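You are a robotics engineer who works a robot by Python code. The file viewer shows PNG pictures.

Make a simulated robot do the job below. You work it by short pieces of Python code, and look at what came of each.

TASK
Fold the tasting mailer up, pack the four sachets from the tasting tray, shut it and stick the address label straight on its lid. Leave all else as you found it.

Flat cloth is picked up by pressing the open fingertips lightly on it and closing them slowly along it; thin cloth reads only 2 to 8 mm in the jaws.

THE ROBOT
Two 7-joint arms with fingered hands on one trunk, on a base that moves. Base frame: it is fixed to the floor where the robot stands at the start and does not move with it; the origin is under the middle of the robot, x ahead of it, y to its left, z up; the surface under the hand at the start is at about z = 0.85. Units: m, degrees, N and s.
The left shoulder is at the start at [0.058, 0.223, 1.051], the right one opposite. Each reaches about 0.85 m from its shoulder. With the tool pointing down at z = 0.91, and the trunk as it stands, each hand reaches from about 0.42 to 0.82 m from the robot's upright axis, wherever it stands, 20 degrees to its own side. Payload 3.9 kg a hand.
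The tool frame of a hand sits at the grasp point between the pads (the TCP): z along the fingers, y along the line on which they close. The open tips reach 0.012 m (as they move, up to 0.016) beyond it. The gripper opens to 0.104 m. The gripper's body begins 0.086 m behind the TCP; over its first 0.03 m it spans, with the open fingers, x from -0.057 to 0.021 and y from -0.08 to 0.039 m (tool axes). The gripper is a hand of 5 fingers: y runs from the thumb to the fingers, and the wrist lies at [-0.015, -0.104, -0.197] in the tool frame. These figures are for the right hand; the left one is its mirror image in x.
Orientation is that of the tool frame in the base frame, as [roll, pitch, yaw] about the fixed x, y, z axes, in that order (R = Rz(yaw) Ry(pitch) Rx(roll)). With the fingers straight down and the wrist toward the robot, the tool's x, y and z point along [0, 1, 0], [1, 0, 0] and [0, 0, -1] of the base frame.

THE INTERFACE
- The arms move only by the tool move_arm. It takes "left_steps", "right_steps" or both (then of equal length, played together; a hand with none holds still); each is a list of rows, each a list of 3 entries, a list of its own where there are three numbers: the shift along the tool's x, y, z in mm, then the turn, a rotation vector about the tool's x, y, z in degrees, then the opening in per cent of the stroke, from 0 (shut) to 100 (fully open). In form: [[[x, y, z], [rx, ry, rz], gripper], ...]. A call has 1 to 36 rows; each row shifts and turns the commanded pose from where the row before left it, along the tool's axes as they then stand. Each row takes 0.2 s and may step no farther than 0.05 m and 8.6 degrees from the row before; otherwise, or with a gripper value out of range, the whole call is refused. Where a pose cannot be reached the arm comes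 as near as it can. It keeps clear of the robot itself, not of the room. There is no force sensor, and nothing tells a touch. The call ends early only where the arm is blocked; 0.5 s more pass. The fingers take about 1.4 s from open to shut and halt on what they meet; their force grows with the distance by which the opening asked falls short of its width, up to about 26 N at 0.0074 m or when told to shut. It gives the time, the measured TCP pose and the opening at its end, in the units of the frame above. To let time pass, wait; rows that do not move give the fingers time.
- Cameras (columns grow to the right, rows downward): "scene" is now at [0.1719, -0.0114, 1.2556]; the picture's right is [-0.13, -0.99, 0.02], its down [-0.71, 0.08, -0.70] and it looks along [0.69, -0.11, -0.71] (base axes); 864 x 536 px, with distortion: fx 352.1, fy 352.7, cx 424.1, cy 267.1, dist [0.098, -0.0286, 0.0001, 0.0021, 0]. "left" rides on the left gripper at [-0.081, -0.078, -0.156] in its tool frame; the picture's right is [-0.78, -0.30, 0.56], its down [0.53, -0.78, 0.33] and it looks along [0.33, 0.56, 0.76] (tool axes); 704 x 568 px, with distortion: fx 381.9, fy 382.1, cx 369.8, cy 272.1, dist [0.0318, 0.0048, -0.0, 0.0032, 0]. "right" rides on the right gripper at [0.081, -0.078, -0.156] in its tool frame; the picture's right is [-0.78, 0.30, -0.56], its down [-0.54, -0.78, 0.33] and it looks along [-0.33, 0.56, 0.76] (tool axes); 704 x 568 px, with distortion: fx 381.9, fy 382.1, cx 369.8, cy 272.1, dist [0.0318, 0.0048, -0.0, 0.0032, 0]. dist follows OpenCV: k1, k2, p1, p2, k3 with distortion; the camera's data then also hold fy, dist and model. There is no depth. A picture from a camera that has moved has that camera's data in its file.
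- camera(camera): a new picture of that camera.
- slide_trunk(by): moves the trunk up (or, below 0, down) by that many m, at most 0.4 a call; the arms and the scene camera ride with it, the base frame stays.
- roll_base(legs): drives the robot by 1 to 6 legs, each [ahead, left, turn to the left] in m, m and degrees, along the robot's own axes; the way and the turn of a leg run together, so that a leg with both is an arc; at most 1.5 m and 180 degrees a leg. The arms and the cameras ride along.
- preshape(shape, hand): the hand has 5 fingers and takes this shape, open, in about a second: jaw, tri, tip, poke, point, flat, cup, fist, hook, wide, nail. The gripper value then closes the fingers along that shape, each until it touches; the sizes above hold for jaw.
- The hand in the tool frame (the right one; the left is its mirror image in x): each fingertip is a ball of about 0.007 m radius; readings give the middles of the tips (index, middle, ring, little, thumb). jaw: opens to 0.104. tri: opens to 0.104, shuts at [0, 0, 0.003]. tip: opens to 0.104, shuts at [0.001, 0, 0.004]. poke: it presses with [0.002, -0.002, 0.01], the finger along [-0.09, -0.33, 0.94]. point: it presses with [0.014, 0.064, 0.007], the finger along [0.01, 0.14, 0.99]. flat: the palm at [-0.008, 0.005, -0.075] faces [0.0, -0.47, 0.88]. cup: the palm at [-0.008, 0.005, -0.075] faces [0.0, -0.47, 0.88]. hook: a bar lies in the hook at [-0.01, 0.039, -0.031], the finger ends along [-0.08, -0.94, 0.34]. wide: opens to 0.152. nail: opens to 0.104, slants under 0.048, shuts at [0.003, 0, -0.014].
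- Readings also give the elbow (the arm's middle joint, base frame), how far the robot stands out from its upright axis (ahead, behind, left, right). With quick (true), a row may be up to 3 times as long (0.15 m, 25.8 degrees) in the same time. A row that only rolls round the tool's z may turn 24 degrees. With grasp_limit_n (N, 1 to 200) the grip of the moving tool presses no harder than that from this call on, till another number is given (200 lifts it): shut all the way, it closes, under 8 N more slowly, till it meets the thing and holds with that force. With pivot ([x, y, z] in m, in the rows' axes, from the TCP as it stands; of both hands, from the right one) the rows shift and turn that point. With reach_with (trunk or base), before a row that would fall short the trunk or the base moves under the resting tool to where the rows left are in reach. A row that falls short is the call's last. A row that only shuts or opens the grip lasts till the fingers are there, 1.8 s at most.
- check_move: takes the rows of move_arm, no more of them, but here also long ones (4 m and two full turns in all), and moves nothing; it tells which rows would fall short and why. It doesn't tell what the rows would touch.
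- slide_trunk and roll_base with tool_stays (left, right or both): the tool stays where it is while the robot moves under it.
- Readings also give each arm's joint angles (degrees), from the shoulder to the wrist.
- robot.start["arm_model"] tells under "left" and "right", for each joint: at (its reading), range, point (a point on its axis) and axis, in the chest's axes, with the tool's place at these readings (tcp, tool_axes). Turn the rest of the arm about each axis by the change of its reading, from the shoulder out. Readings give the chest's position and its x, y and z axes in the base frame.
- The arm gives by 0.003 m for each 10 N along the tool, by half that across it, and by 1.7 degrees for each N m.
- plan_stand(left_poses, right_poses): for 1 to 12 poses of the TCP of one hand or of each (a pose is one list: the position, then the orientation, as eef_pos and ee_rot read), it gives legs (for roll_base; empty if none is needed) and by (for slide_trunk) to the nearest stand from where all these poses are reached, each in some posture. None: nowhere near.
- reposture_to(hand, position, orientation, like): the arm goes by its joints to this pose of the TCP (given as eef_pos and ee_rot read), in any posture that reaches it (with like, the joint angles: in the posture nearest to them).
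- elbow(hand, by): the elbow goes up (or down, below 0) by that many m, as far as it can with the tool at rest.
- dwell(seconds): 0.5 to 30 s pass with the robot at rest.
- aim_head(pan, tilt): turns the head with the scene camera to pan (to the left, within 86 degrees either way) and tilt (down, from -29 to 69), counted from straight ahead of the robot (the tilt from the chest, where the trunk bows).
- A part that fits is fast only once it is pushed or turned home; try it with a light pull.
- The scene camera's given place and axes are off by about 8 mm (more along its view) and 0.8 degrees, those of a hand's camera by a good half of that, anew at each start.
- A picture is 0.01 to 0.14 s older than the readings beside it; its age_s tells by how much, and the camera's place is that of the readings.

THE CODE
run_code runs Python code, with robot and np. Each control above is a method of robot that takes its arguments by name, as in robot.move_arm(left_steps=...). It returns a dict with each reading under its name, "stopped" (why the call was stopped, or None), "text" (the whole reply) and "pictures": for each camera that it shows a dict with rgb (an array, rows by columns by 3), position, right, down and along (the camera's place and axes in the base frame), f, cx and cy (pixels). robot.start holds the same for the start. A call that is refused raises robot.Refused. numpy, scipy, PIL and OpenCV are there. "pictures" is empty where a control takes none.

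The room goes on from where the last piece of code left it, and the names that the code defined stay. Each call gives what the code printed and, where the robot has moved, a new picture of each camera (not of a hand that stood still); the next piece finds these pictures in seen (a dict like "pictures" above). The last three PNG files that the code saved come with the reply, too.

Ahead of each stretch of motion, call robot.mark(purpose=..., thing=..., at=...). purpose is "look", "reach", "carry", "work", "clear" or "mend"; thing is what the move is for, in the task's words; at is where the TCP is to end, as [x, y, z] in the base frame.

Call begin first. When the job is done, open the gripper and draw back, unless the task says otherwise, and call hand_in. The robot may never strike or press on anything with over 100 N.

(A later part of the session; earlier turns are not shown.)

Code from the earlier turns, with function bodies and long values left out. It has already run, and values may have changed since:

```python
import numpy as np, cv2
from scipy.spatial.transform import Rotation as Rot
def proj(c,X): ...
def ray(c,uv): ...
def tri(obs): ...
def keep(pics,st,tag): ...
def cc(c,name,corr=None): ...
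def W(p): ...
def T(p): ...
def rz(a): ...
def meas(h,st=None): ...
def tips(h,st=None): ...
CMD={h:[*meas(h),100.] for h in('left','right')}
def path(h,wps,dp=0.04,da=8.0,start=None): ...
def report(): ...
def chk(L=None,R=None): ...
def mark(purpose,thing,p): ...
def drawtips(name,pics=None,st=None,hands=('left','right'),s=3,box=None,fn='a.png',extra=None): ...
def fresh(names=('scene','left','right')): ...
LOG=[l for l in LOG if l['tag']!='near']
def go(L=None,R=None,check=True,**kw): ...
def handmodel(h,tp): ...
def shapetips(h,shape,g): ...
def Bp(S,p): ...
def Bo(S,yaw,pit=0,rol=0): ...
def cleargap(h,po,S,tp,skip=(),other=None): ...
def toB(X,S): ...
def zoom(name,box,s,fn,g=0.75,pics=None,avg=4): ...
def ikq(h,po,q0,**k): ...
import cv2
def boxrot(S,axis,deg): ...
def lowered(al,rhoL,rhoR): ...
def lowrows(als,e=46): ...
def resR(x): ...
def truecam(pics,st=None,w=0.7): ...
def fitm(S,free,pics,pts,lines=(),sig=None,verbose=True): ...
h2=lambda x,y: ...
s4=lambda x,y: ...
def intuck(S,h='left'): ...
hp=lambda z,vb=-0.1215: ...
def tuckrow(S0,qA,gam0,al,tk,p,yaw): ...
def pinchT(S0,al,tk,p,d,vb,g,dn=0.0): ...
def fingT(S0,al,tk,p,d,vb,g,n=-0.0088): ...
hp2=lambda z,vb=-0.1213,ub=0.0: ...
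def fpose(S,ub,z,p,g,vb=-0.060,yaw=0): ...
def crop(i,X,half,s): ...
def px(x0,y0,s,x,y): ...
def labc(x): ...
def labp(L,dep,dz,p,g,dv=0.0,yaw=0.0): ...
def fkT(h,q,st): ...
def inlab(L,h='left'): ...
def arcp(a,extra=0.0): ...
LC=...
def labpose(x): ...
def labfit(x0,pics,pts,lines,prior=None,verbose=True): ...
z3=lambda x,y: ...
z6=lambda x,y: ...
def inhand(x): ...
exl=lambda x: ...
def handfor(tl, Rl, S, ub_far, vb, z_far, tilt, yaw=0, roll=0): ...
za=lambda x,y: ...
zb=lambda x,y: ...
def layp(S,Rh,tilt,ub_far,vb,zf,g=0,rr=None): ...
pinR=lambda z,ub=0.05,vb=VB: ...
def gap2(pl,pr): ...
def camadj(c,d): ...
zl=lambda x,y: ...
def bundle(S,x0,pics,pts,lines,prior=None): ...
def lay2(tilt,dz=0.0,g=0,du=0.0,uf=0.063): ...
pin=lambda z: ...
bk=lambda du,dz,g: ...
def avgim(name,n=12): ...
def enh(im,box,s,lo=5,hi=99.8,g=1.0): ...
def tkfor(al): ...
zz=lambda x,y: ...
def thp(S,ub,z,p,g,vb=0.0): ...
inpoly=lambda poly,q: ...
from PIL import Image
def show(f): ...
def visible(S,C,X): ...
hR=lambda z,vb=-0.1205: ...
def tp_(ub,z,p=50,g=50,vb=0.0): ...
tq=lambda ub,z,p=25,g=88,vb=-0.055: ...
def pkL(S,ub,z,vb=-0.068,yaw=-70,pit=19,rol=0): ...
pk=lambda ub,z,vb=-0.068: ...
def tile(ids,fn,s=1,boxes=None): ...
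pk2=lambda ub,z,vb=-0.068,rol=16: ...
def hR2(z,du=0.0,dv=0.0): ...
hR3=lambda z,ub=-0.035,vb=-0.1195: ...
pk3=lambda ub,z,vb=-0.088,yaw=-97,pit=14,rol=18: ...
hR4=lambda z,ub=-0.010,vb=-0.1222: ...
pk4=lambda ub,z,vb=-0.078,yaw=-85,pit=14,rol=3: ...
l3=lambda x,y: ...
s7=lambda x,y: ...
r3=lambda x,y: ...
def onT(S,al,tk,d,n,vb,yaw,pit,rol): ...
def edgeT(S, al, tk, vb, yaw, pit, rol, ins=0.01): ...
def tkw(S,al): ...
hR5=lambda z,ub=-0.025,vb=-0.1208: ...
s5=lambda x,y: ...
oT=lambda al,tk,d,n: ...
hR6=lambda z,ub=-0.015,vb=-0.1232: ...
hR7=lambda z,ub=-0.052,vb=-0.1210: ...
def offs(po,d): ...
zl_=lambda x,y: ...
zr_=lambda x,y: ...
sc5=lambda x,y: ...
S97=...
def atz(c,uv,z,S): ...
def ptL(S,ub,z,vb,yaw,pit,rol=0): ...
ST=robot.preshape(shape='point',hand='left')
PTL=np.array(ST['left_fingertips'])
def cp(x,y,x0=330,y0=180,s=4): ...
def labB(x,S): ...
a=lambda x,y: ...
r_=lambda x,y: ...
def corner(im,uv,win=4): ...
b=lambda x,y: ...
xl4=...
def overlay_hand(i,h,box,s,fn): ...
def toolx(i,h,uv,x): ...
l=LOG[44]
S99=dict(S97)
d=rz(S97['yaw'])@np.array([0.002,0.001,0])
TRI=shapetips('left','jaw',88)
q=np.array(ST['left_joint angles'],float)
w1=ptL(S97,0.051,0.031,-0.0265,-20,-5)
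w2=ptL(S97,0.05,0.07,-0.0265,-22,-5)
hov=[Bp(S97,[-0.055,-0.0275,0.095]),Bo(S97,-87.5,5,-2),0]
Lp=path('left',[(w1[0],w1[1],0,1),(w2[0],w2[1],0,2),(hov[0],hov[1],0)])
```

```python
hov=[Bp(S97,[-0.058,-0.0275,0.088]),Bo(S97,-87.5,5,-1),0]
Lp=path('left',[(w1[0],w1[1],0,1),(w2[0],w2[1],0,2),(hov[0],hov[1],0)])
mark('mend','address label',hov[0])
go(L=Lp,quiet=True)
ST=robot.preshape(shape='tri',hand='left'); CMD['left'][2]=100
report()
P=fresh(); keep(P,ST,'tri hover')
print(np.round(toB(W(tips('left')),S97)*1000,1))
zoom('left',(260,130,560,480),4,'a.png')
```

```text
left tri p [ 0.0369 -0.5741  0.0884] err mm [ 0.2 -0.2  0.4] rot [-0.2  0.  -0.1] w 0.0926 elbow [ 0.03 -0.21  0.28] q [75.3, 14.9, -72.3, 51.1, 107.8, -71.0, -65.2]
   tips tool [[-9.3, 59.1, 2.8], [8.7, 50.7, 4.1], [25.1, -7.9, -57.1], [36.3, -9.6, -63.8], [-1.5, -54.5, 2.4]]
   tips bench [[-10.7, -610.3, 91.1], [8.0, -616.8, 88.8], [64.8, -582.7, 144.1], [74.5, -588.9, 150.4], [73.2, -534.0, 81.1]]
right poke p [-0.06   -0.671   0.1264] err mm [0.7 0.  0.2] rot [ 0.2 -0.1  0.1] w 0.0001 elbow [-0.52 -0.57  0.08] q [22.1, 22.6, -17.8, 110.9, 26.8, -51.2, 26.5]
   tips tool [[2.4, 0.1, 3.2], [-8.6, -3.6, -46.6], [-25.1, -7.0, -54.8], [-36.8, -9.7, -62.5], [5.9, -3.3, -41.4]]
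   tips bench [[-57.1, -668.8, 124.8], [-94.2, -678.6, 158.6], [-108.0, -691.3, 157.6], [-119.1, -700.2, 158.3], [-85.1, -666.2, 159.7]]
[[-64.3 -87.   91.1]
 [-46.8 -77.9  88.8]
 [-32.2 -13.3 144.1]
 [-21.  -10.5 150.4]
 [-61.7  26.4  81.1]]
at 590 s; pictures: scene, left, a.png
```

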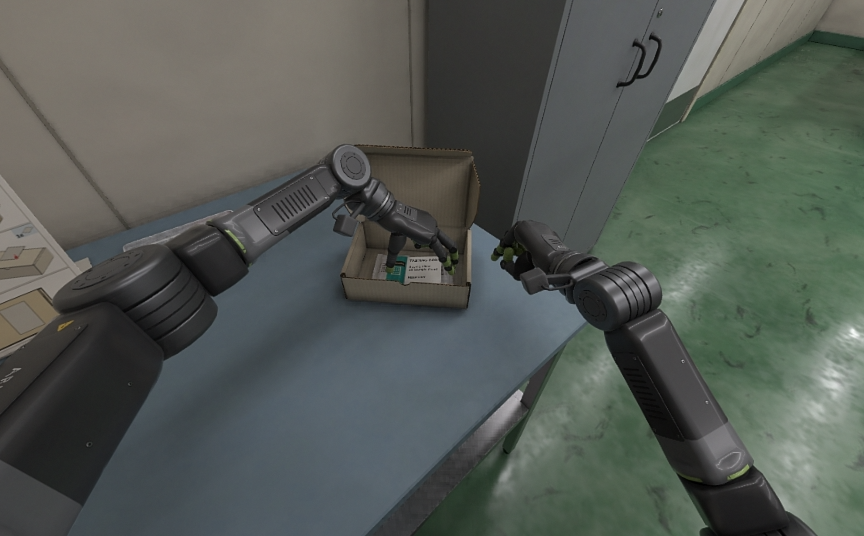

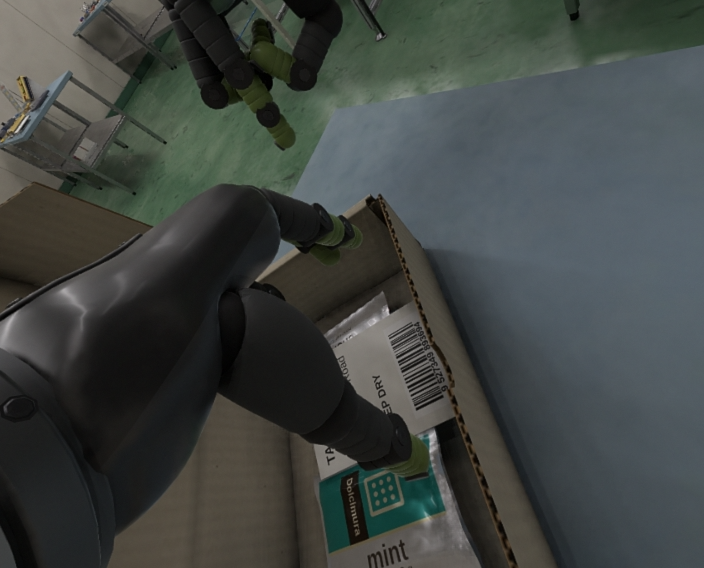

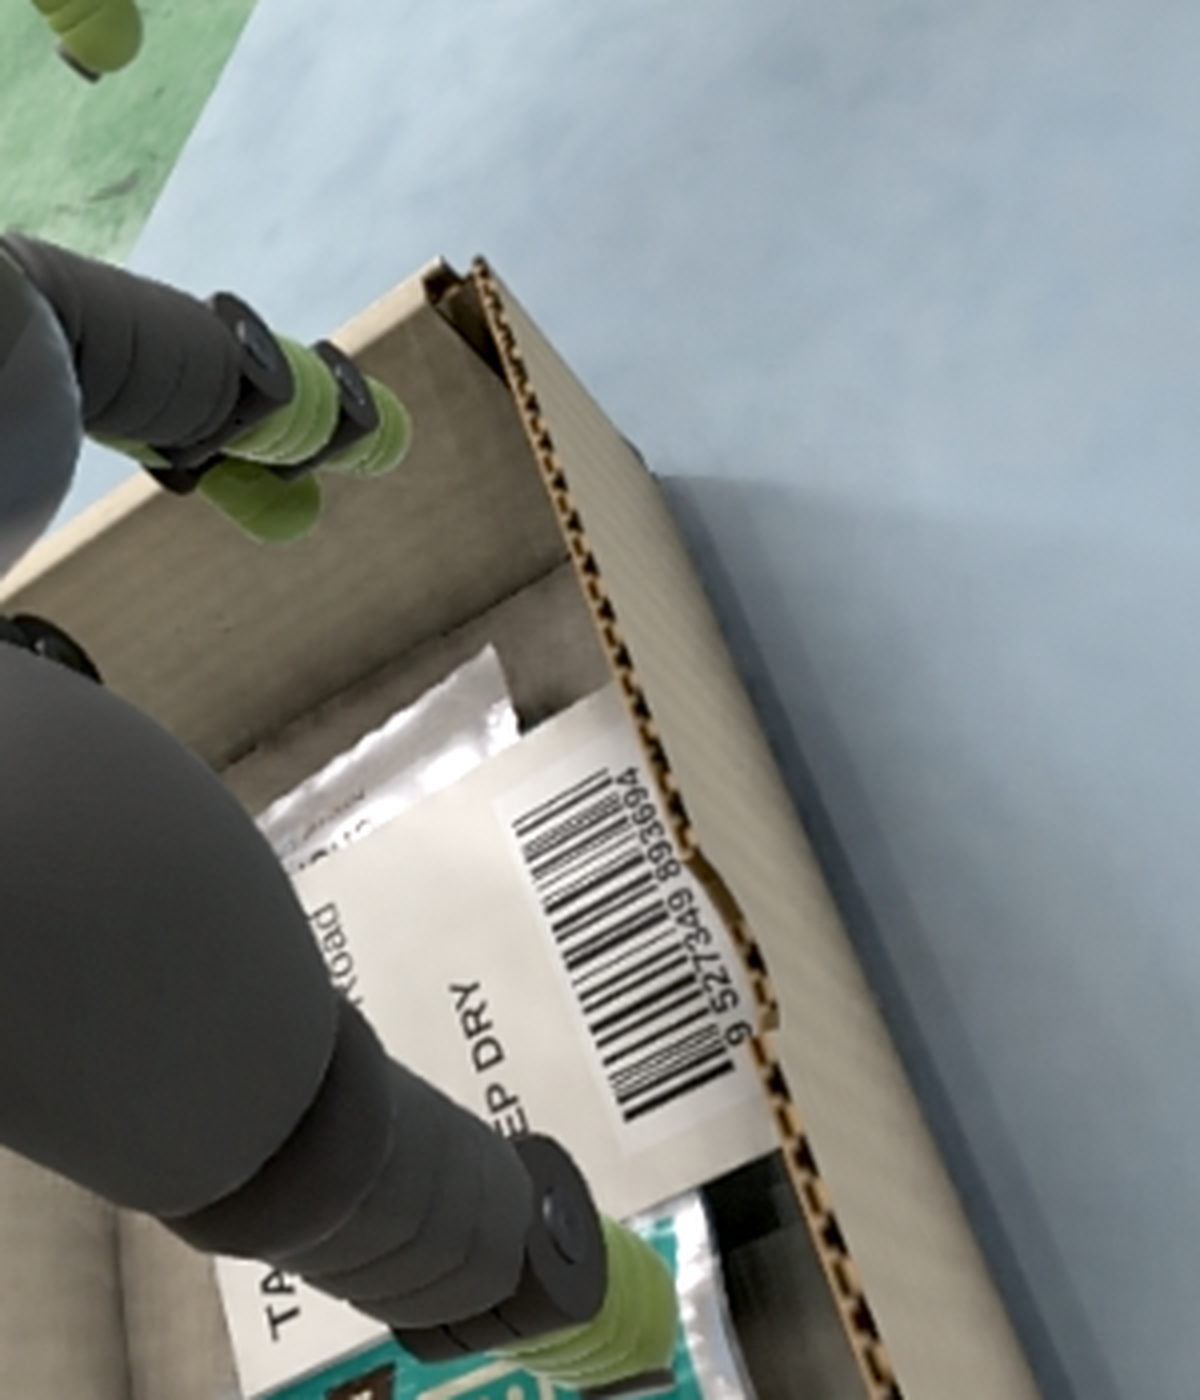

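```python
Pp=[l for l in LOG if l['tag']=='push2' and l['name']=='left'][0]['cam']
def onlabel(cam,name,uv,x):
    c=cc(cam,name); t,R_=labpose(x); o=(T(c['position'])-t)@R_; d=(T(c['position']+ray(c,uv)[0])-T(c['position']))@R_
    return o-d*o[2]/d[2]
b=lambda x,y:cp(x,y,330,120,4)
for k,uv in [('cTR',b(689,616)),('cBR',b(845,717)),('cTL',b(424,970)),('cBL',b(551,1096))]:
    LC[k]=onlabel(Pp,'left',uv,xl4); print(k,np.round(LC[k]*1000,1))
e=lambda x,y:cp(x,y,260,130,4)
xl5=labfit(xl4,{'left':P['left']},[('left','cTR',e(514,819)),('left','cBR',e(608,768)),('left','cTL',e(626,1123)),('left','cBL',e(735,1070)),('left','BL',e(243,1398))],
  [('left','BR','FR',e(610,683)),('left','BR','FR',e(300,875)),('left','BL','FL',e(778,1147)),('left','BL','FL',e(625,1220)),('left','BL','BR',e(215,1262))])
B=labB(xl5,S97); print(B)
c1=cc(P['left'],'left'); c0=cc(Pp,'left')
for k,u0,u1 in [('cTR',b(689,616),e(514,819)),('cBR',b(845,717),e(608,768)),('cTL',b(424,970),e(626,1123)),('cBL',b(551,1096),e(735,1070)),('cherryNR',b(968,352),e(490,645))]:
    X,er=tri([(c0,u0),(c1,u1)]); print(k,np.round(toB(X,S97)*1000,1),er)
for nm,uv,z in [('mint near-right',e(698,1190),0.016),('front top',e(615,670),0.0755),('front top',e(870,1390),0.0755),('front top corner',e(478,258),0.0755),('front bottom',e(665,480),0.0),('front bottom',e(1025,1390),0.0),('inR floor',e(450,632),0.003)]:
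    print(nm,np.round(atz(c1,uv,z,S97),1))
```

```text
cTR [-23.2 -25.    0. ]
cBR [-42.5 -25.1   0. ]
cTL [-22.6  25.9   0. ]
cBL [-42.3  26.6   0. ]
[ 6.58000e-02 -6.04900e-01  2.00000e-02 -4.40658e+01  1.36800e-01
 -5.53990e+00] [ 0.3  0.9  0.3 -0.2 -0.8 -0.6  0.2  0.1  0.3  0.5  0.   0.8 -0.1  0.2
 -0.1] sd [3.0000e-04 1.1000e-03 1.5000e-03 4.4190e-01 1.0318e+00 1.2364e+00]
{'FL': [-74.8, 7.9, 16.5], 'FR': [-71.6, -68.4, 23.9], 'BL': [40.8, 12.7, 16.2], 'BR': [43.9, -63.7, 23.6], 'cTR': [-37.5, -53.7, 22.5], 'cBR': [-56.9, -54.5, 22.5], 'cTL': [-39.0, -3.0, 17.6], 'cBL': [-58.7, -3.2, 17.6]}
cTR [-40.5 -50.6  29.2] [array([0.3, 0.1]), array([-0.2,  0.1])]
cBR [-58.7 -51.5  27.8] [array([0., 0.]), array([-0.,  0.])]
cTL [-41.1  -1.2  21.7] [array([0.4, 0.2]), array([-0.3,  0.1])]
cBL [-60.5  -1.6  22.7] [array([0.1, 0. ]), array([-0.1,  0. ])]
cherryNR [-41.2 -90.3  20. ] [array([-0.2, -0.1]), array([ 0.1, -0.1])]
mint near-right [-46.7   9.6  16. ]
front top [-82.2 -36.1  75.5]
front top [-82.3  47.   75.5]
front top corner [ -83.2 -116.4   75.5]
front bottom [ -78.1 -118.1    0. ]
front bottom [-75.8  43.1   0. ]
inR floor [ -25.6 -110.8    3. ]
at 590 s; pictures: none, as the robot has not moved
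```

```python
Rg=Bo(S97,-87.6,5,-1)
Lp=path('left',[(Bp(S97,[-0.060,-0.030,0.06]),Rg,92,2),(Bp(S97,[-0.060,-0.030,0.032]),Rg,90,2),(Bp(S97,[-0.060,-0.030,0.0205]),Rg,90,3)])
mark('mend','address label',Lp[-1][0])
go(L=Lp,quiet=True); report()
P=fresh(); keep(P,ST,'tri down')
print(np.round(toB(W(tips('left')),S97)*1000,1))
drawtips('left',pics=P,s=4,box=(260,130,560,530),fn='a.png')
```

```text
left tri p [ 0.0349 -0.5735  0.02  ] err mm [ 1.4  0.6 -0.5] rot [-0.2  0.  -0.2] w 0.0944 elbow [ 0.02 -0.22  0.24] q [69.3, 11.8, -71.5, 44.6, 105.8, -68.0, -72.1]
   tips tool [[-9.0, 53.9, 3.8], [9.2, 53.5, 4.3], [25.2, -7.5, -55.5], [37.5, -7.9, -61.9], [0.2, -54.9, 3.4]]
   tips bench [[-9.0, -606.3, 21.3], [4.4, -618.6, 20.4], [62.4, -582.7, 74.1], [72.1, -590.6, 80.3], [72.6, -534.4, 11.6]]
right poke p [-0.06   -0.671   0.1264] err mm [0.7 0.  0.2] rot [ 0.2 -0.1  0.1] w 0.0001 elbow [-0.52 -0.57  0.08] q [22.1, 22.6, -17.8, 110.9, 26.8, -51.2, 26.5]
   tips tool [[2.4, 0.1, 3.2], [-8.6, -3.6, -46.6], [-25.1, -7.0, -54.8], [-36.8, -9.7, -62.5], [5.9, -3.3, -41.4]]
   tips bench [[-57.1, -668.8, 124.8], [-94.2, -678.6, 158.6], [-108.0, -691.3, 157.6], [-119.1, -700.2, 158.3], [-85.1, -666.2, 159.7]]
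[[-66.1 -83.   21.3]
 [-47.9 -81.8  20.4]
 [-33.9 -15.   74.1]
 [-21.5 -13.4  80.3]
 [-61.8  25.7  11.6]]
at 593 s; pictures: scene, left, a.png
```

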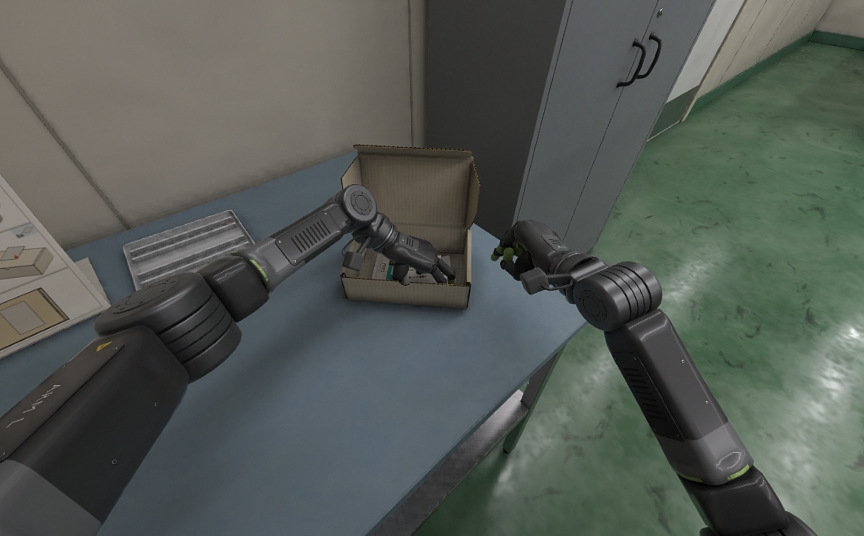

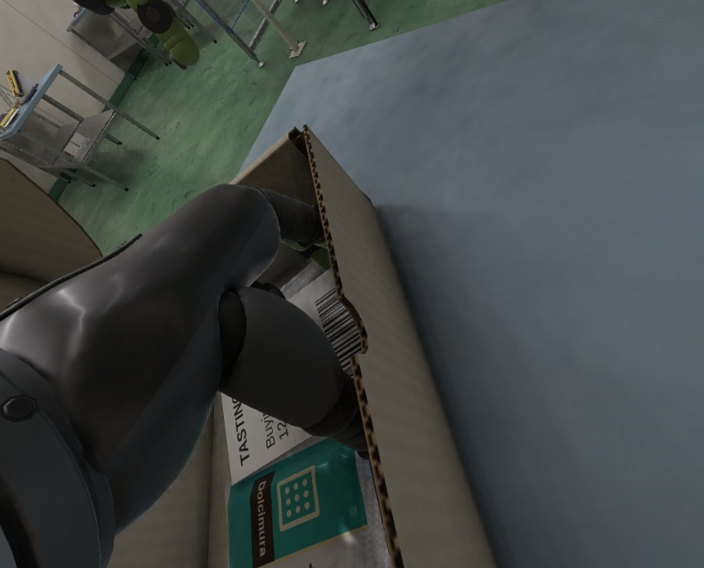

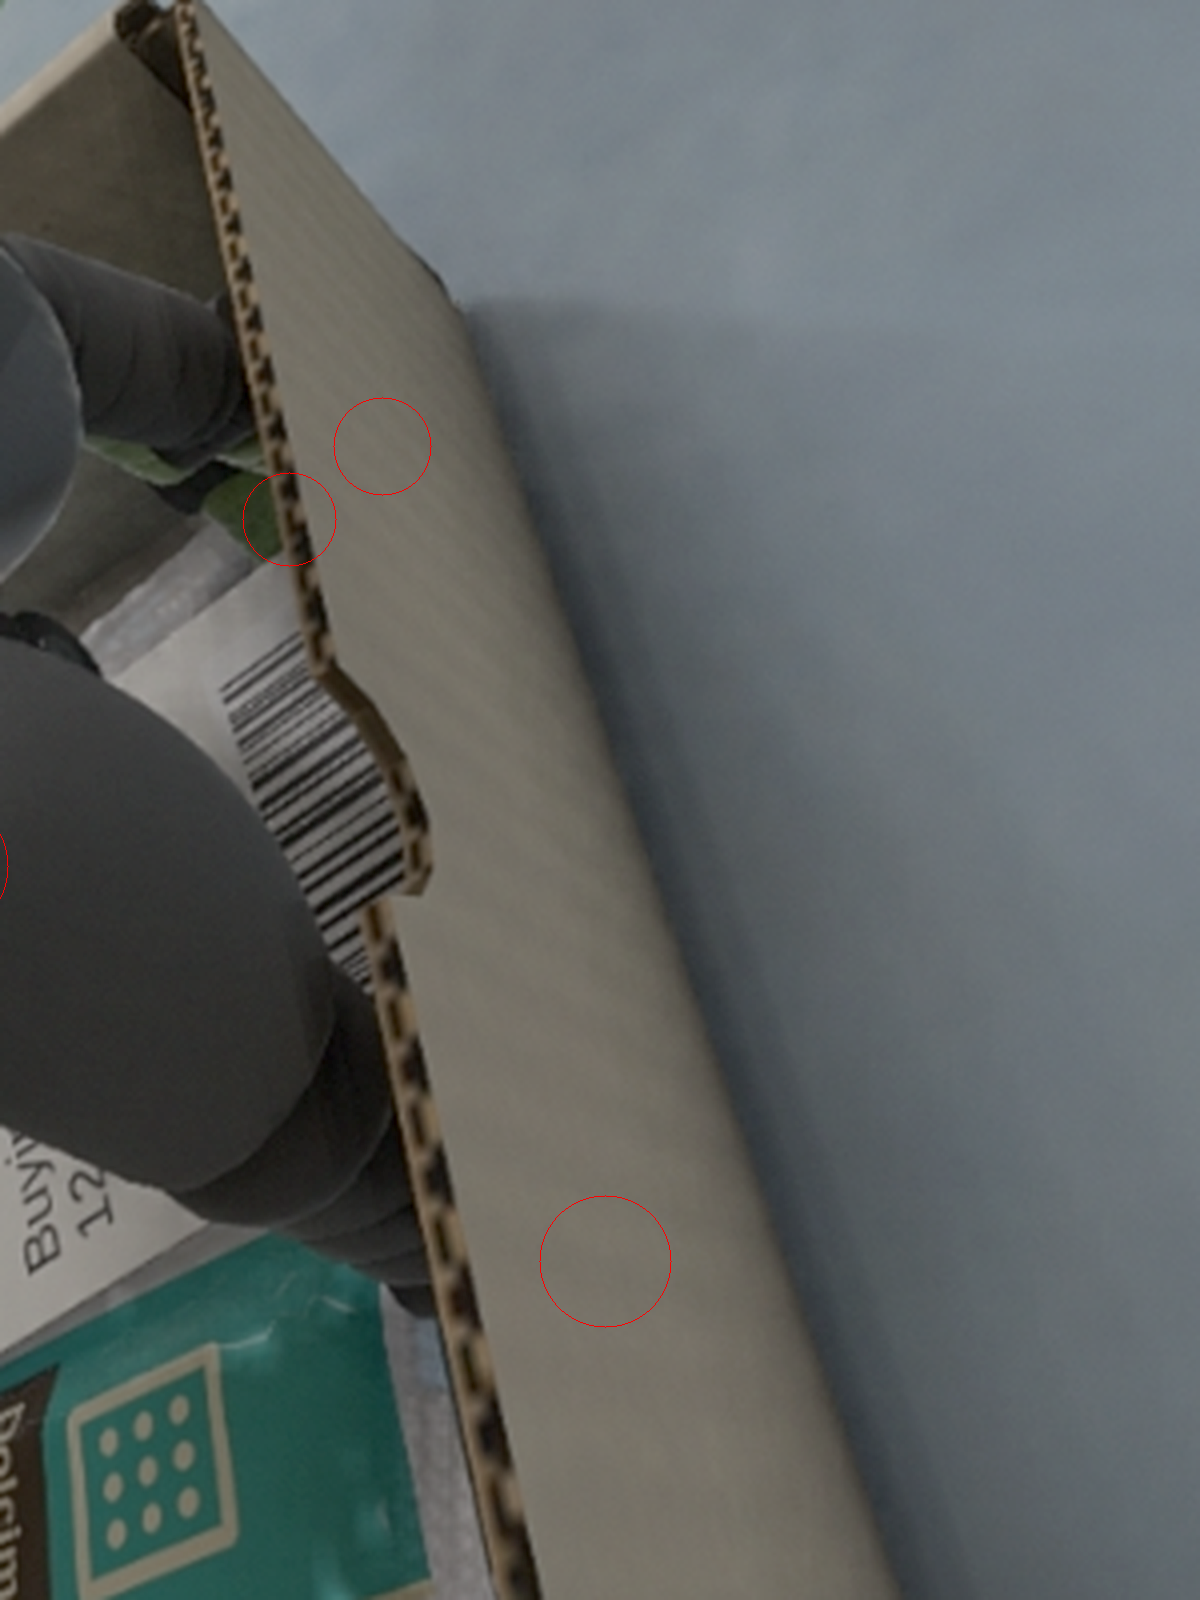

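```python
zoom('left',(200,230,400,530),5,'a.png',g=0.6)
drawtips('right',pics=P,s=3,box=(0,130,420,500),fn='b.png',extra=[([labpose(xl5)[0]+labpose(xl5)[1]@LC[k] for k in ('FL','FR','BR','BL','FL')],(0,255,255))])
```

```text
at 593 s; pictures: a.png, b.png
```

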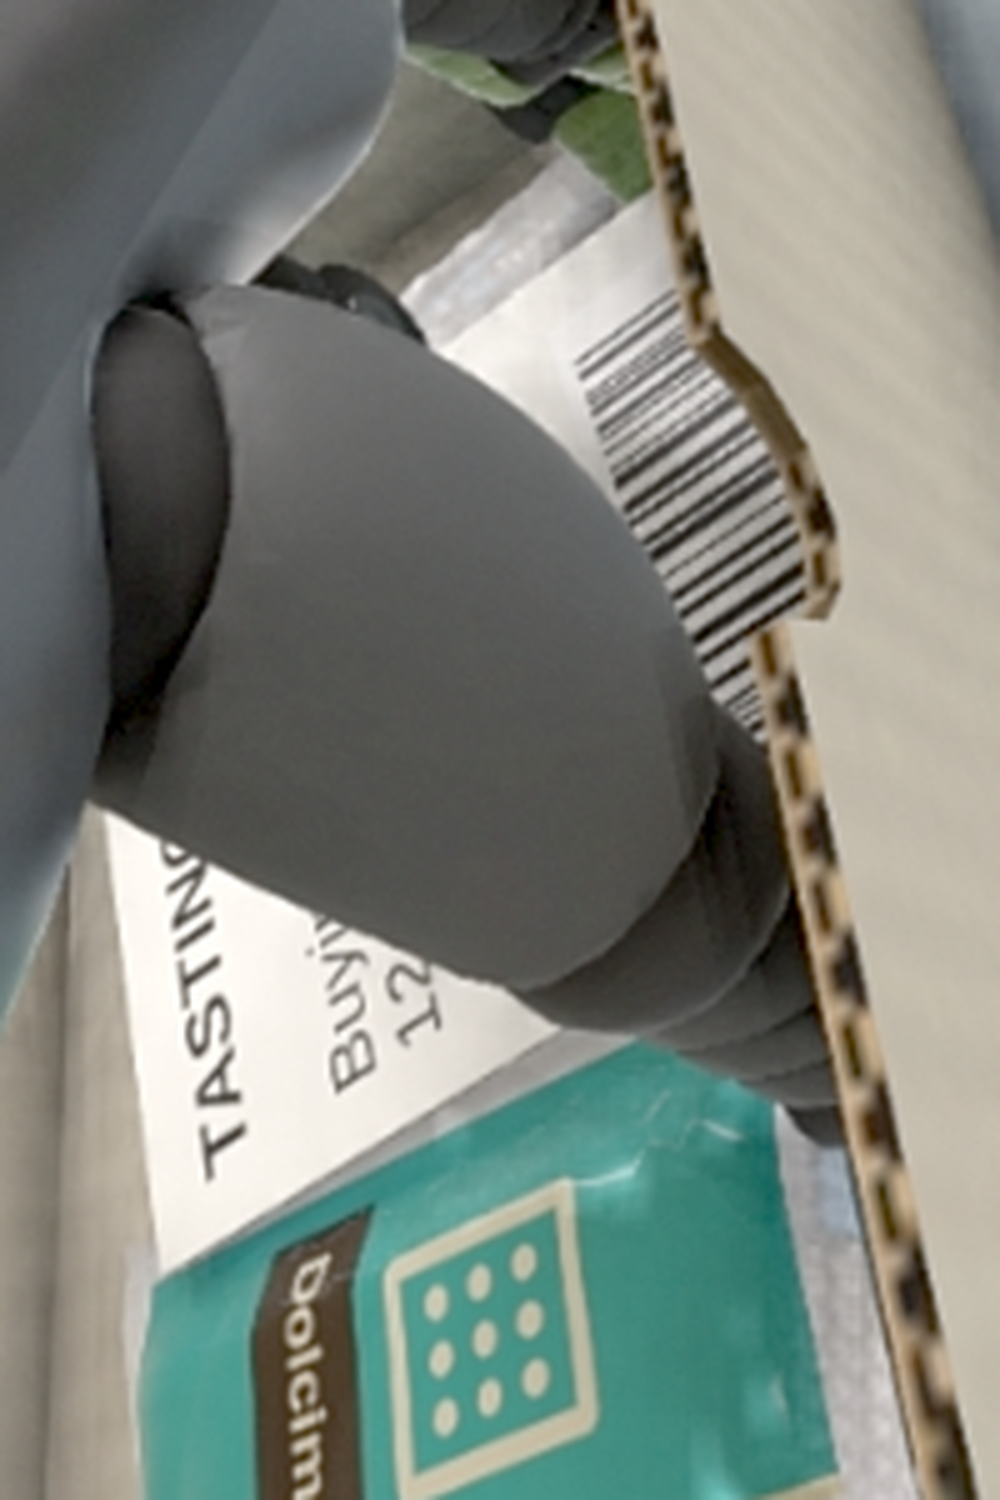

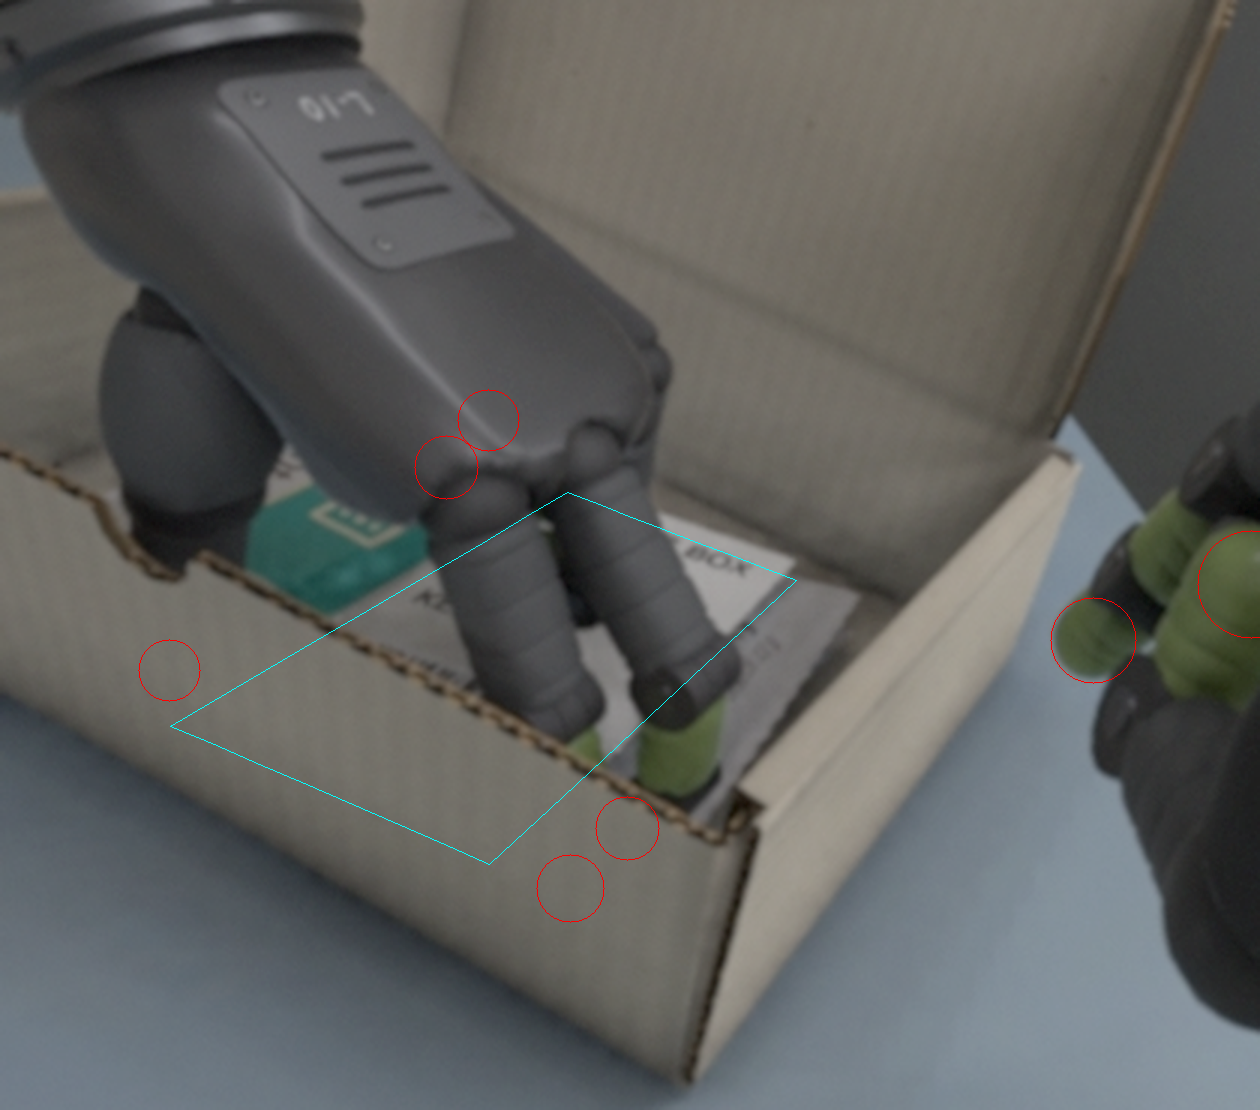

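```python
e=lambda x,y:cp(x,y,200,230,5)
ptsd=[('left','cTR',e(577,357)),('left','BL',e(160,1283))]
lnd=[('left','BR','FR',e(650,190)),('left','BR','FR',e(440,350)),('left','BL','FL',e(560,1030)),('left','BL','FL',e(320,1178)),('left','BL','BR',e(104,815)),('left','cTR','cBR',e(672,291)),('left','cTR','cTL',e(620,490))]
xl6=labfit(xl5,{'left':P['left']},ptsd,lnd); print(labB(xl6,S97))
t5,R5=labpose(xl5)
xl6b=labfit(xl5,{'left':P['left']},ptsd,lnd,prior=lambda t,R_:list(np.degrees(Rot.from_matrix(R5.T@R_).as_rotvec())/1.0)); print(labB(xl6b,S97))
```

```text
[ 6.49000e-02 -6.08900e-01  2.16000e-02 -4.05279e+01 -2.27300e-01
 -4.93730e+00] [ 0.3  0.4 -0.1 -0.3  0.2 -0.1  0.1 -0.4  0.1  0.4 -0. ] sd [4.000e-04 1.200e-03 1.100e-03 8.677e-01 8.349e-01 8.731e-01]
{'FL': [-74.6, 0.9, 18.1], 'FR': [-66.8, -75.2, 24.7], 'BL': [40.4, 12.7, 18.5], 'BR': [48.2, -63.4, 25.1], 'cTR': [-33.7, -58.4, 23.7], 'cBR': [-52.9, -60.5, 23.6], 'cTL': [-38.3, -7.9, 19.3], 'cBL': [-57.9, -9.3, 19.1]}
[ 6.51000e-02 -6.07800e-01  2.27000e-02 -4.19072e+01  5.02000e-01
 -5.39910e+00] [ 0.4  0.3 -0.7 -1.   0.2  0.4 -1.  -0.2 -0.4  0.1 -0.4  0.1  0.2  2.2] sd [3.000e-04 1.000e-03 9.000e-04 5.966e-01 5.685e-01 6.354e-01]
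{'FL': [-74.5, 3.2, 19.6], 'FR': [-68.5, -73.0, 26.8], 'BL': [40.7, 12.3, 18.6], 'BR': [46.8, -63.9, 25.8], 'cTR': [-35.0, -57.0, 25.3], 'cBR': [-54.3, -58.6, 25.5], 'cTL': [-38.4, -6.4, 20.5], 'cBL': [-58.1, -7.3, 20.6]}
at 593 s; pictures: none, as the robot has not moved
```

```python
Ph=[l for l in LOG if l['tag']=='tri hover' and l['name']=='left'][0]['cam']
def rectify(cam,name,S,z,ur=(-0.09,0.09),vr=(-0.12,0.12),res=0.00025,g=0.6):
    c=cc(cam,name); us=np.arange(ur[1],ur[0],-res); vs=np.arange(vr[1],vr[0],-res)
    UU,VV=np.meshgrid(us,vs,indexing='ij'); ZZ=z(UU,VV) if callable(z) else np.full(UU.shape,z)
    X=np.stack([UU,VV,ZZ],-1).reshape(-1,3)@rz(S['yaw']).T+[S['u'],S['v'],0]
    uv=proj(c,W(X)).reshape(UU.shape+(2,)).astype(np.float32)
    im=cv2.remap(c['rgb'],uv[...,0],uv[...,1],cv2.INTER_CUBIC); im=np.clip(255*(im/255.)**g,0,255).astype(np.uint8)
    for u in np.arange(-0.08,0.081,0.02): cv2.line(im,(0,int((ur[1]-u)/res)),(im.shape[1],int((ur[1]-u)/res)),(255,255,0) if abs(u)>1e-6 else (255,0,0),1)
    for v in np.arange(-0.12,0.121,0.02): cv2.line(im,(int((vr[1]-v)/res),0),(int((vr[1]-v)/res),im.shape[0]),(255,255,0) if abs(v)>1e-6 else (255,0,0),1)
    return im
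ims=[rectify(c_,'left',S97,0.021) for c_ in (Pp,Ph,P['left'])]
Image.fromarray(np.hstack(ims[:2])).save('a.png'); Image.fromarray(ims[2]).save('b.png')
```

```text
at 593 s; pictures: a.png, b.png
```

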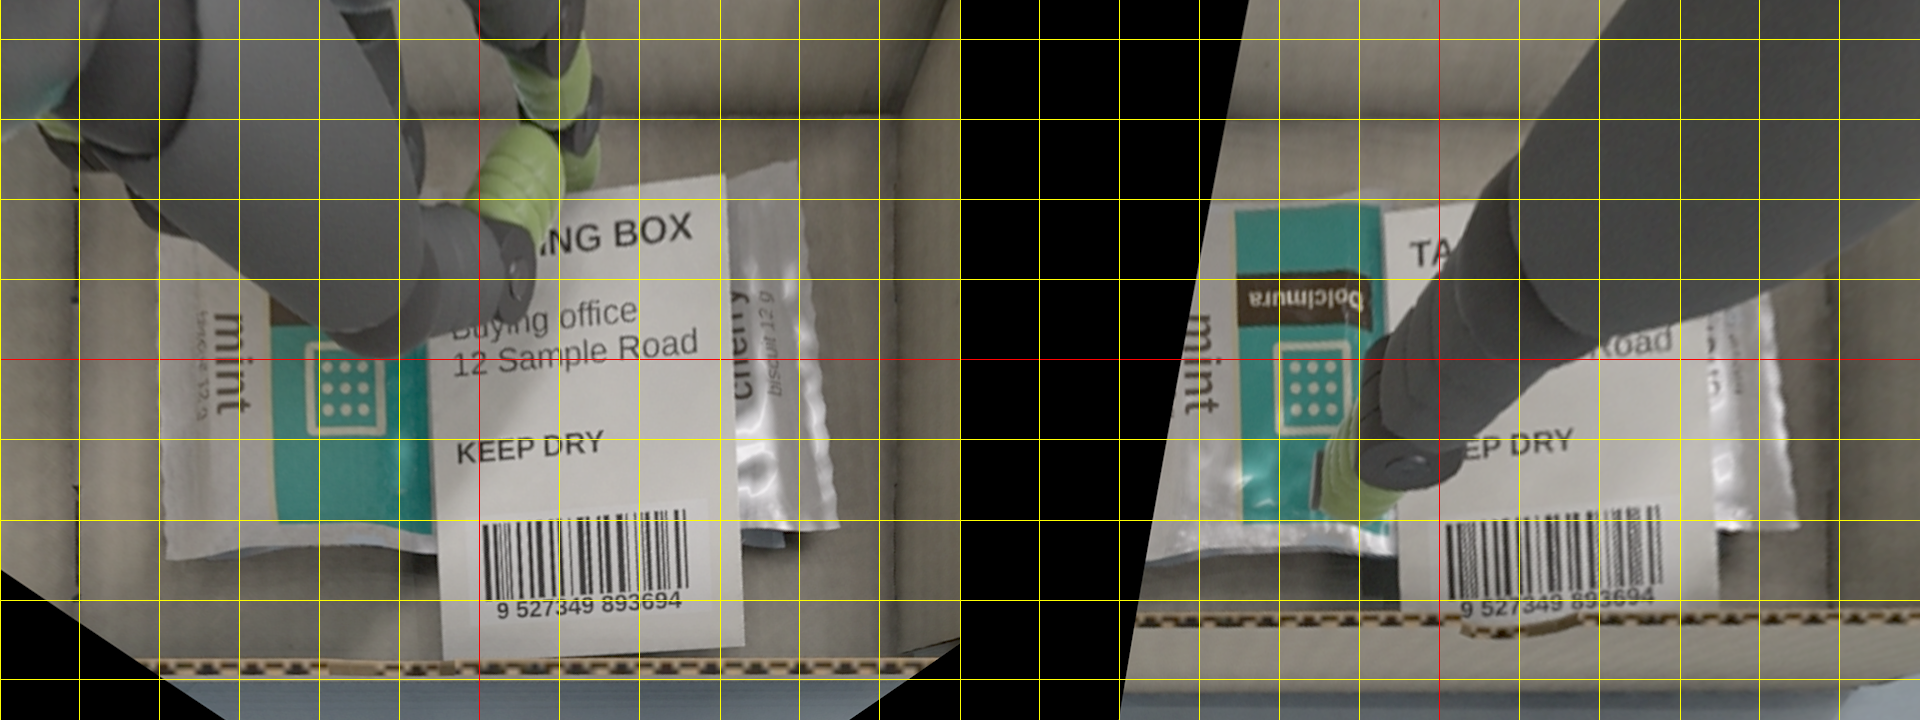

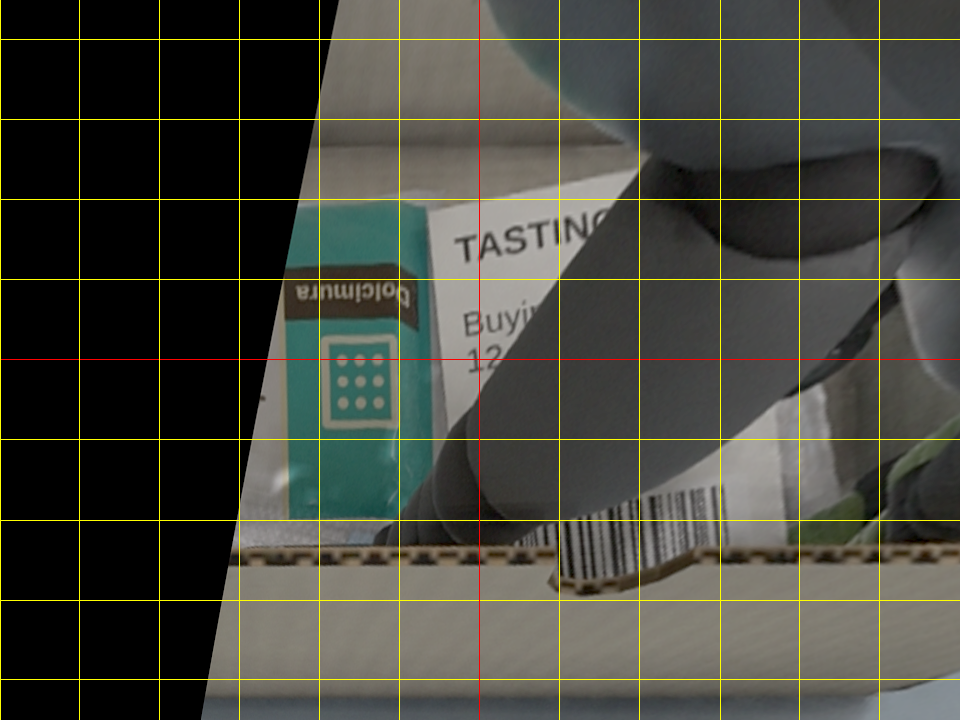

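```python
p,R_,g=CMD['left']
p2=p+rz(S97['yaw'])@np.array([0.0005,-0.0015,0])
mark('mend','address label',p2)
go(L=[[p2,R_,84],[p2,R_,78],[p2,R_,66]],quiet=True,grasp_limit_n=2); report()
P=fresh(); keep(P,ST,'tri closed')
print(np.round(toB(W(tips('left')),S97)*1000,1))
zoom('left',(200,230,400,530),5,'a.png',g=0.6)
Image.fromarray(rectify(P['left'],'left',S97,0.021)).save('b.png')
```

```text
left tri p [ 0.0342 -0.5749  0.0208] err mm [1.3 0.6 0.3] rot [-0.2  0.  -0.2] w 0.0708 elbow [ 0.02 -0.22  0.24] q [69.3, 11.6, -71.5, 44.5, 105.8, -67.9, -72.1]
   tips tool [[-8.1, 41.7, 4.2], [8.4, 39.5, 2.9], [25.2, -7.5, -55.5], [37.0, -8.3, -62.9], [-0.3, -44.6, 3.3]]
   tips bench [[-0.7, -599.5, 20.5], [12.8, -609.3, 21.3], [61.7, -584.0, 74.9], [71.3, -591.2, 82.0], [64.4, -542.8, 13.5]]
right poke p [-0.06   -0.671   0.1264] err mm [0.7 0.  0.2] rot [ 0.2 -0.1  0.1] w 0.0001 elbow [-0.52 -0.57  0.08] q [22.1, 22.6, -17.8, 110.9, 26.8, -51.2, 26.5]
   tips tool [[2.4, 0.1, 3.2], [-8.6, -3.6, -46.6], [-25.1, -7.0, -54.8], [-36.8, -9.7, -62.5], [5.9, -3.3, -41.4]]
   tips bench [[-57.1, -668.8, 124.8], [-94.2, -678.6, 158.6], [-108.0, -691.3, 157.6], [-119.1, -700.2, 158.3], [-85.1, -666.2, 159.7]]
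[[-65.3 -72.3  20.5]
 [-48.9 -69.3  21.3]
 [-33.4 -16.5  74.9]
 [-21.6 -14.5  82. ]
 [-61.4  14.   13.5]]
at 596 s; pictures: scene, left, a.png, b.png
```

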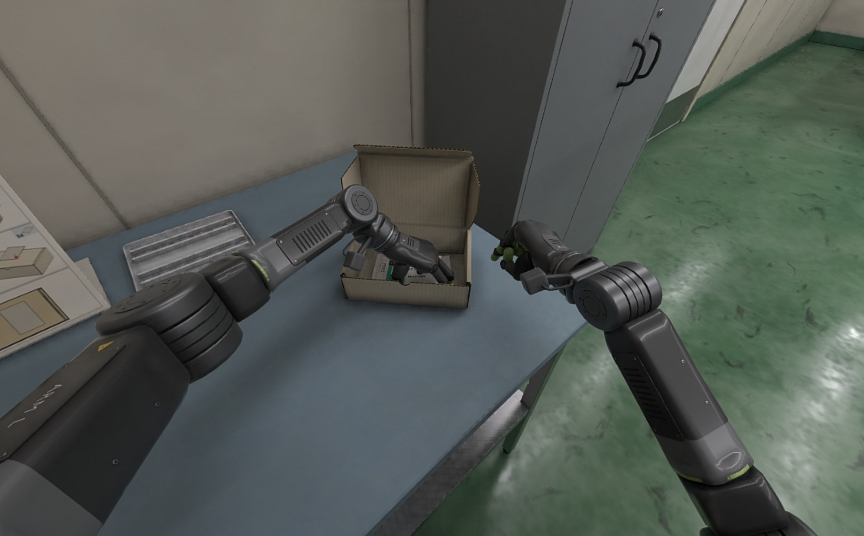

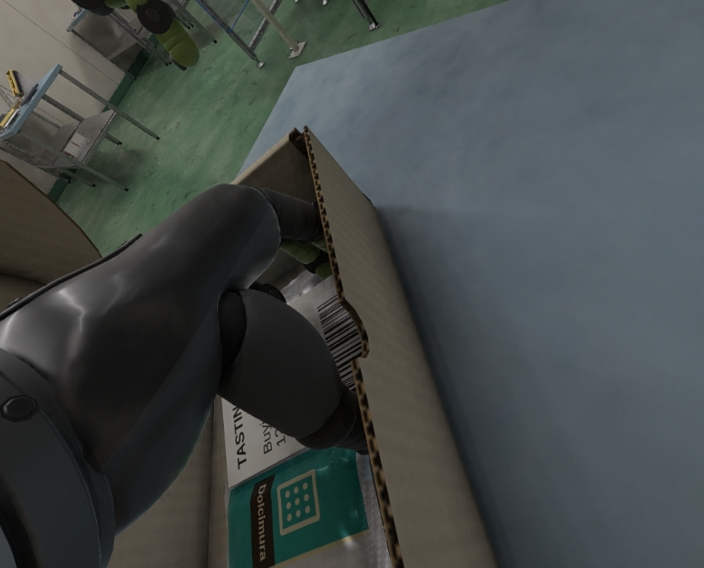

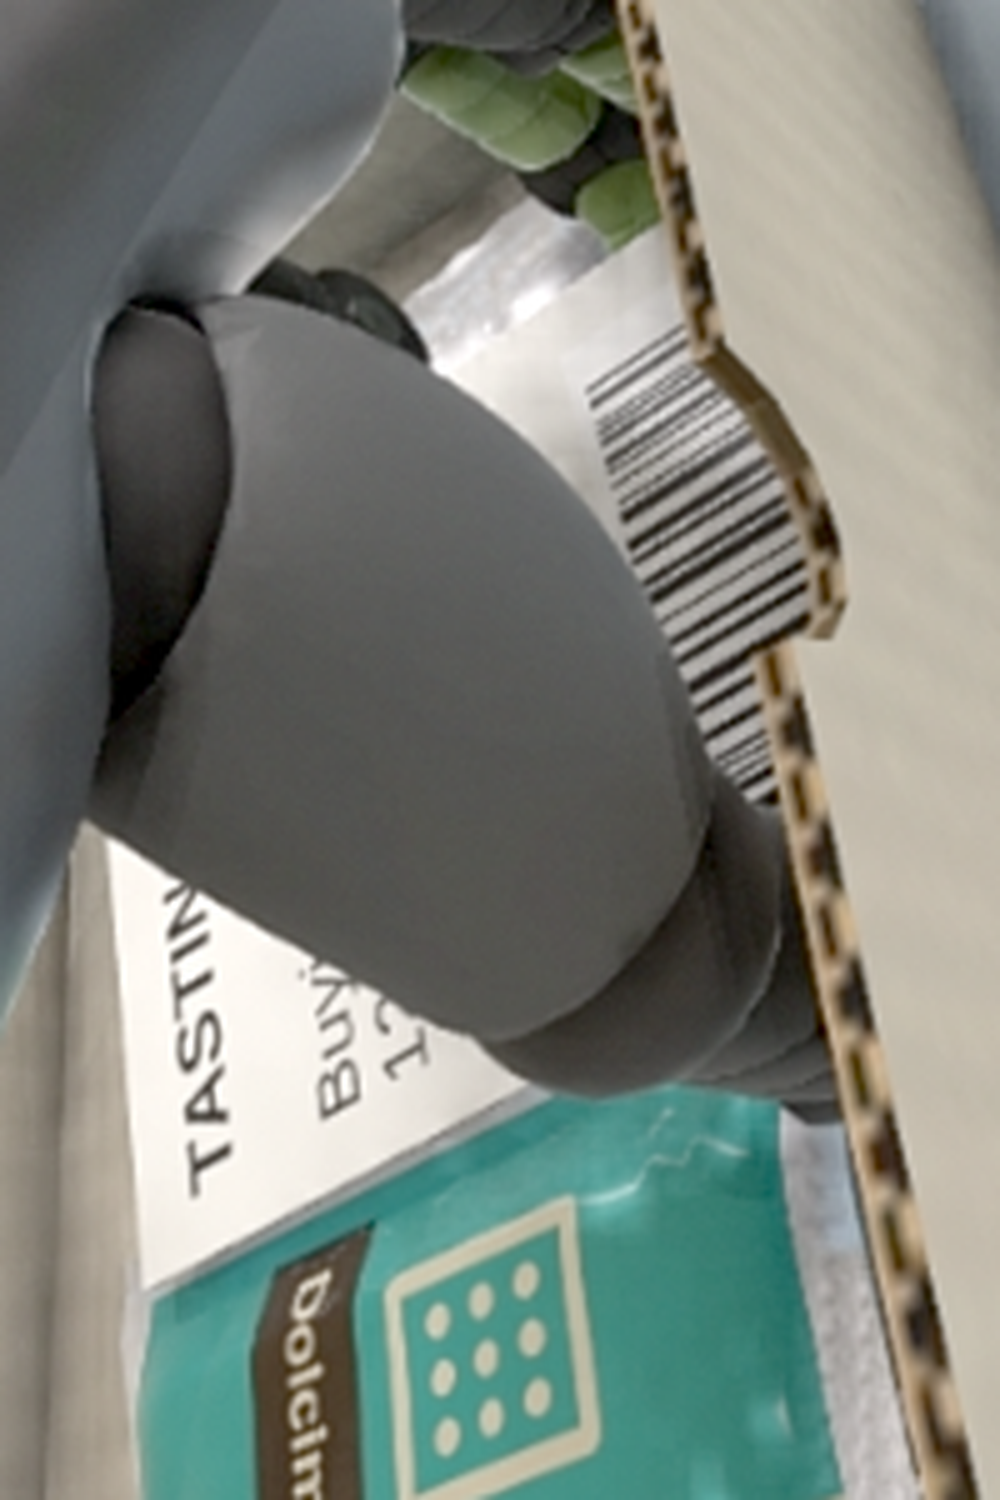

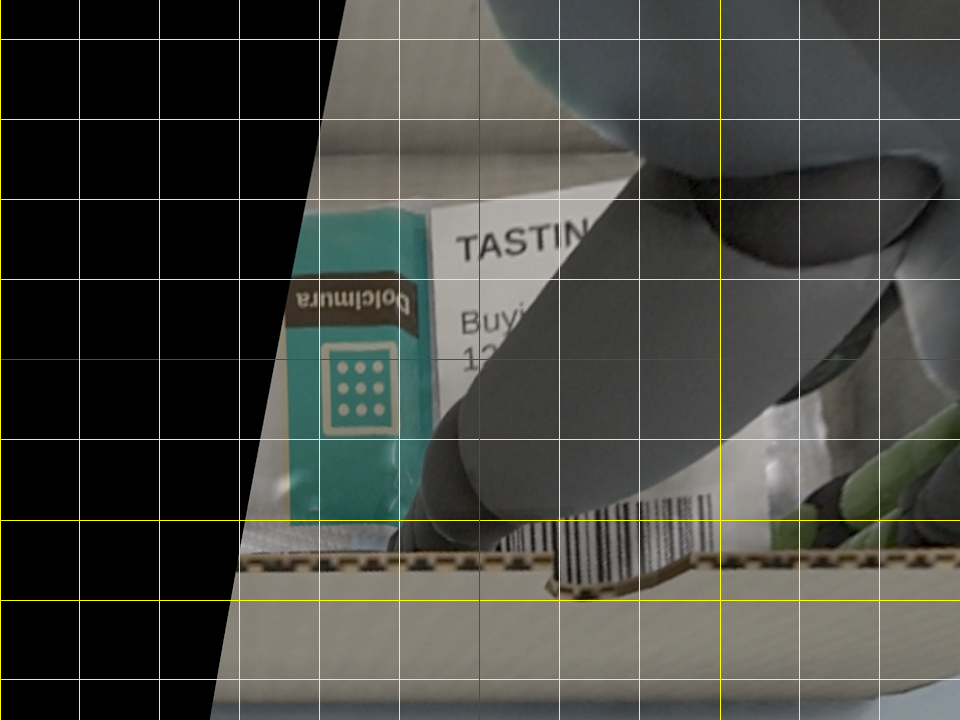

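```python
e=lambda x,y:cp(x,y,200,230,5)
ptsd=[('left','cTR',e(587,391)),('left','BL',e(144,1290))]
lnd=[('left','BR','FR',e(660,222)),('left','BR','FR',e(612,254)),('left','BR','FR',e(445,372)),('left','BL','FL',e(527,1083)),('left','BL','FL',e(320,1195)),('left','BL','BR',e(106,842)),('left','cTR','cBR',e(682,326)),('left','cTR','cTL',e(626,545))]
xl7=labfit(xl6,{'left':P['left']},ptsd,lnd); print(labB(xl7,S97))
def labtool(x,h,st=None):
    p,R_=meas(h) if st is None else (T(np.array(st[h+'_eef_pos'])),None)
    t,Rl=labpose(x); return {k:np.round(((t+Rl@LC[k])-p)@R_*1000,1).tolist() for k in ('FL','FR','BL','BR')}
print(labtool(xl7,'left'))
zoom('right',(100,230,340,440),5,'a.png')
```

```text
[ 6.62000e-02 -6.08700e-01  1.99000e-02 -4.36298e+01 -2.00000e-02
 -5.46760e+00] [-0.2 -0.2  0.  -0.  -0.  -0.3 -0.  -0.1  0.   0.   0.1  0.1] sd [3.00e-04 1.20e-03 1.20e-03 8.40e-01 8.35e-01 9.22e-01]
{'FL': [-72.0, 5.2, 16.3], 'FR': [-68.3, -71.2, 23.6], 'BL': [43.5, 10.8, 16.3], 'BR': [47.2, -65.6, 23.6], 'cTR': [-34.3, -56.2, 22.3], 'cBR': [-53.6, -57.2, 22.3], 'cTL': [-36.2, -5.6, 17.5], 'cBL': [-55.9, -5.8, 17.4]}
{'FL': [-11.3, -36.1, 1.5], 'FR': [-11.1, 40.7, 1.1], 'BL': [104.3, -36.4, -0.6], 'BR': [104.5, 40.4, -1.0]}
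at 596 s; pictures: a.png
```

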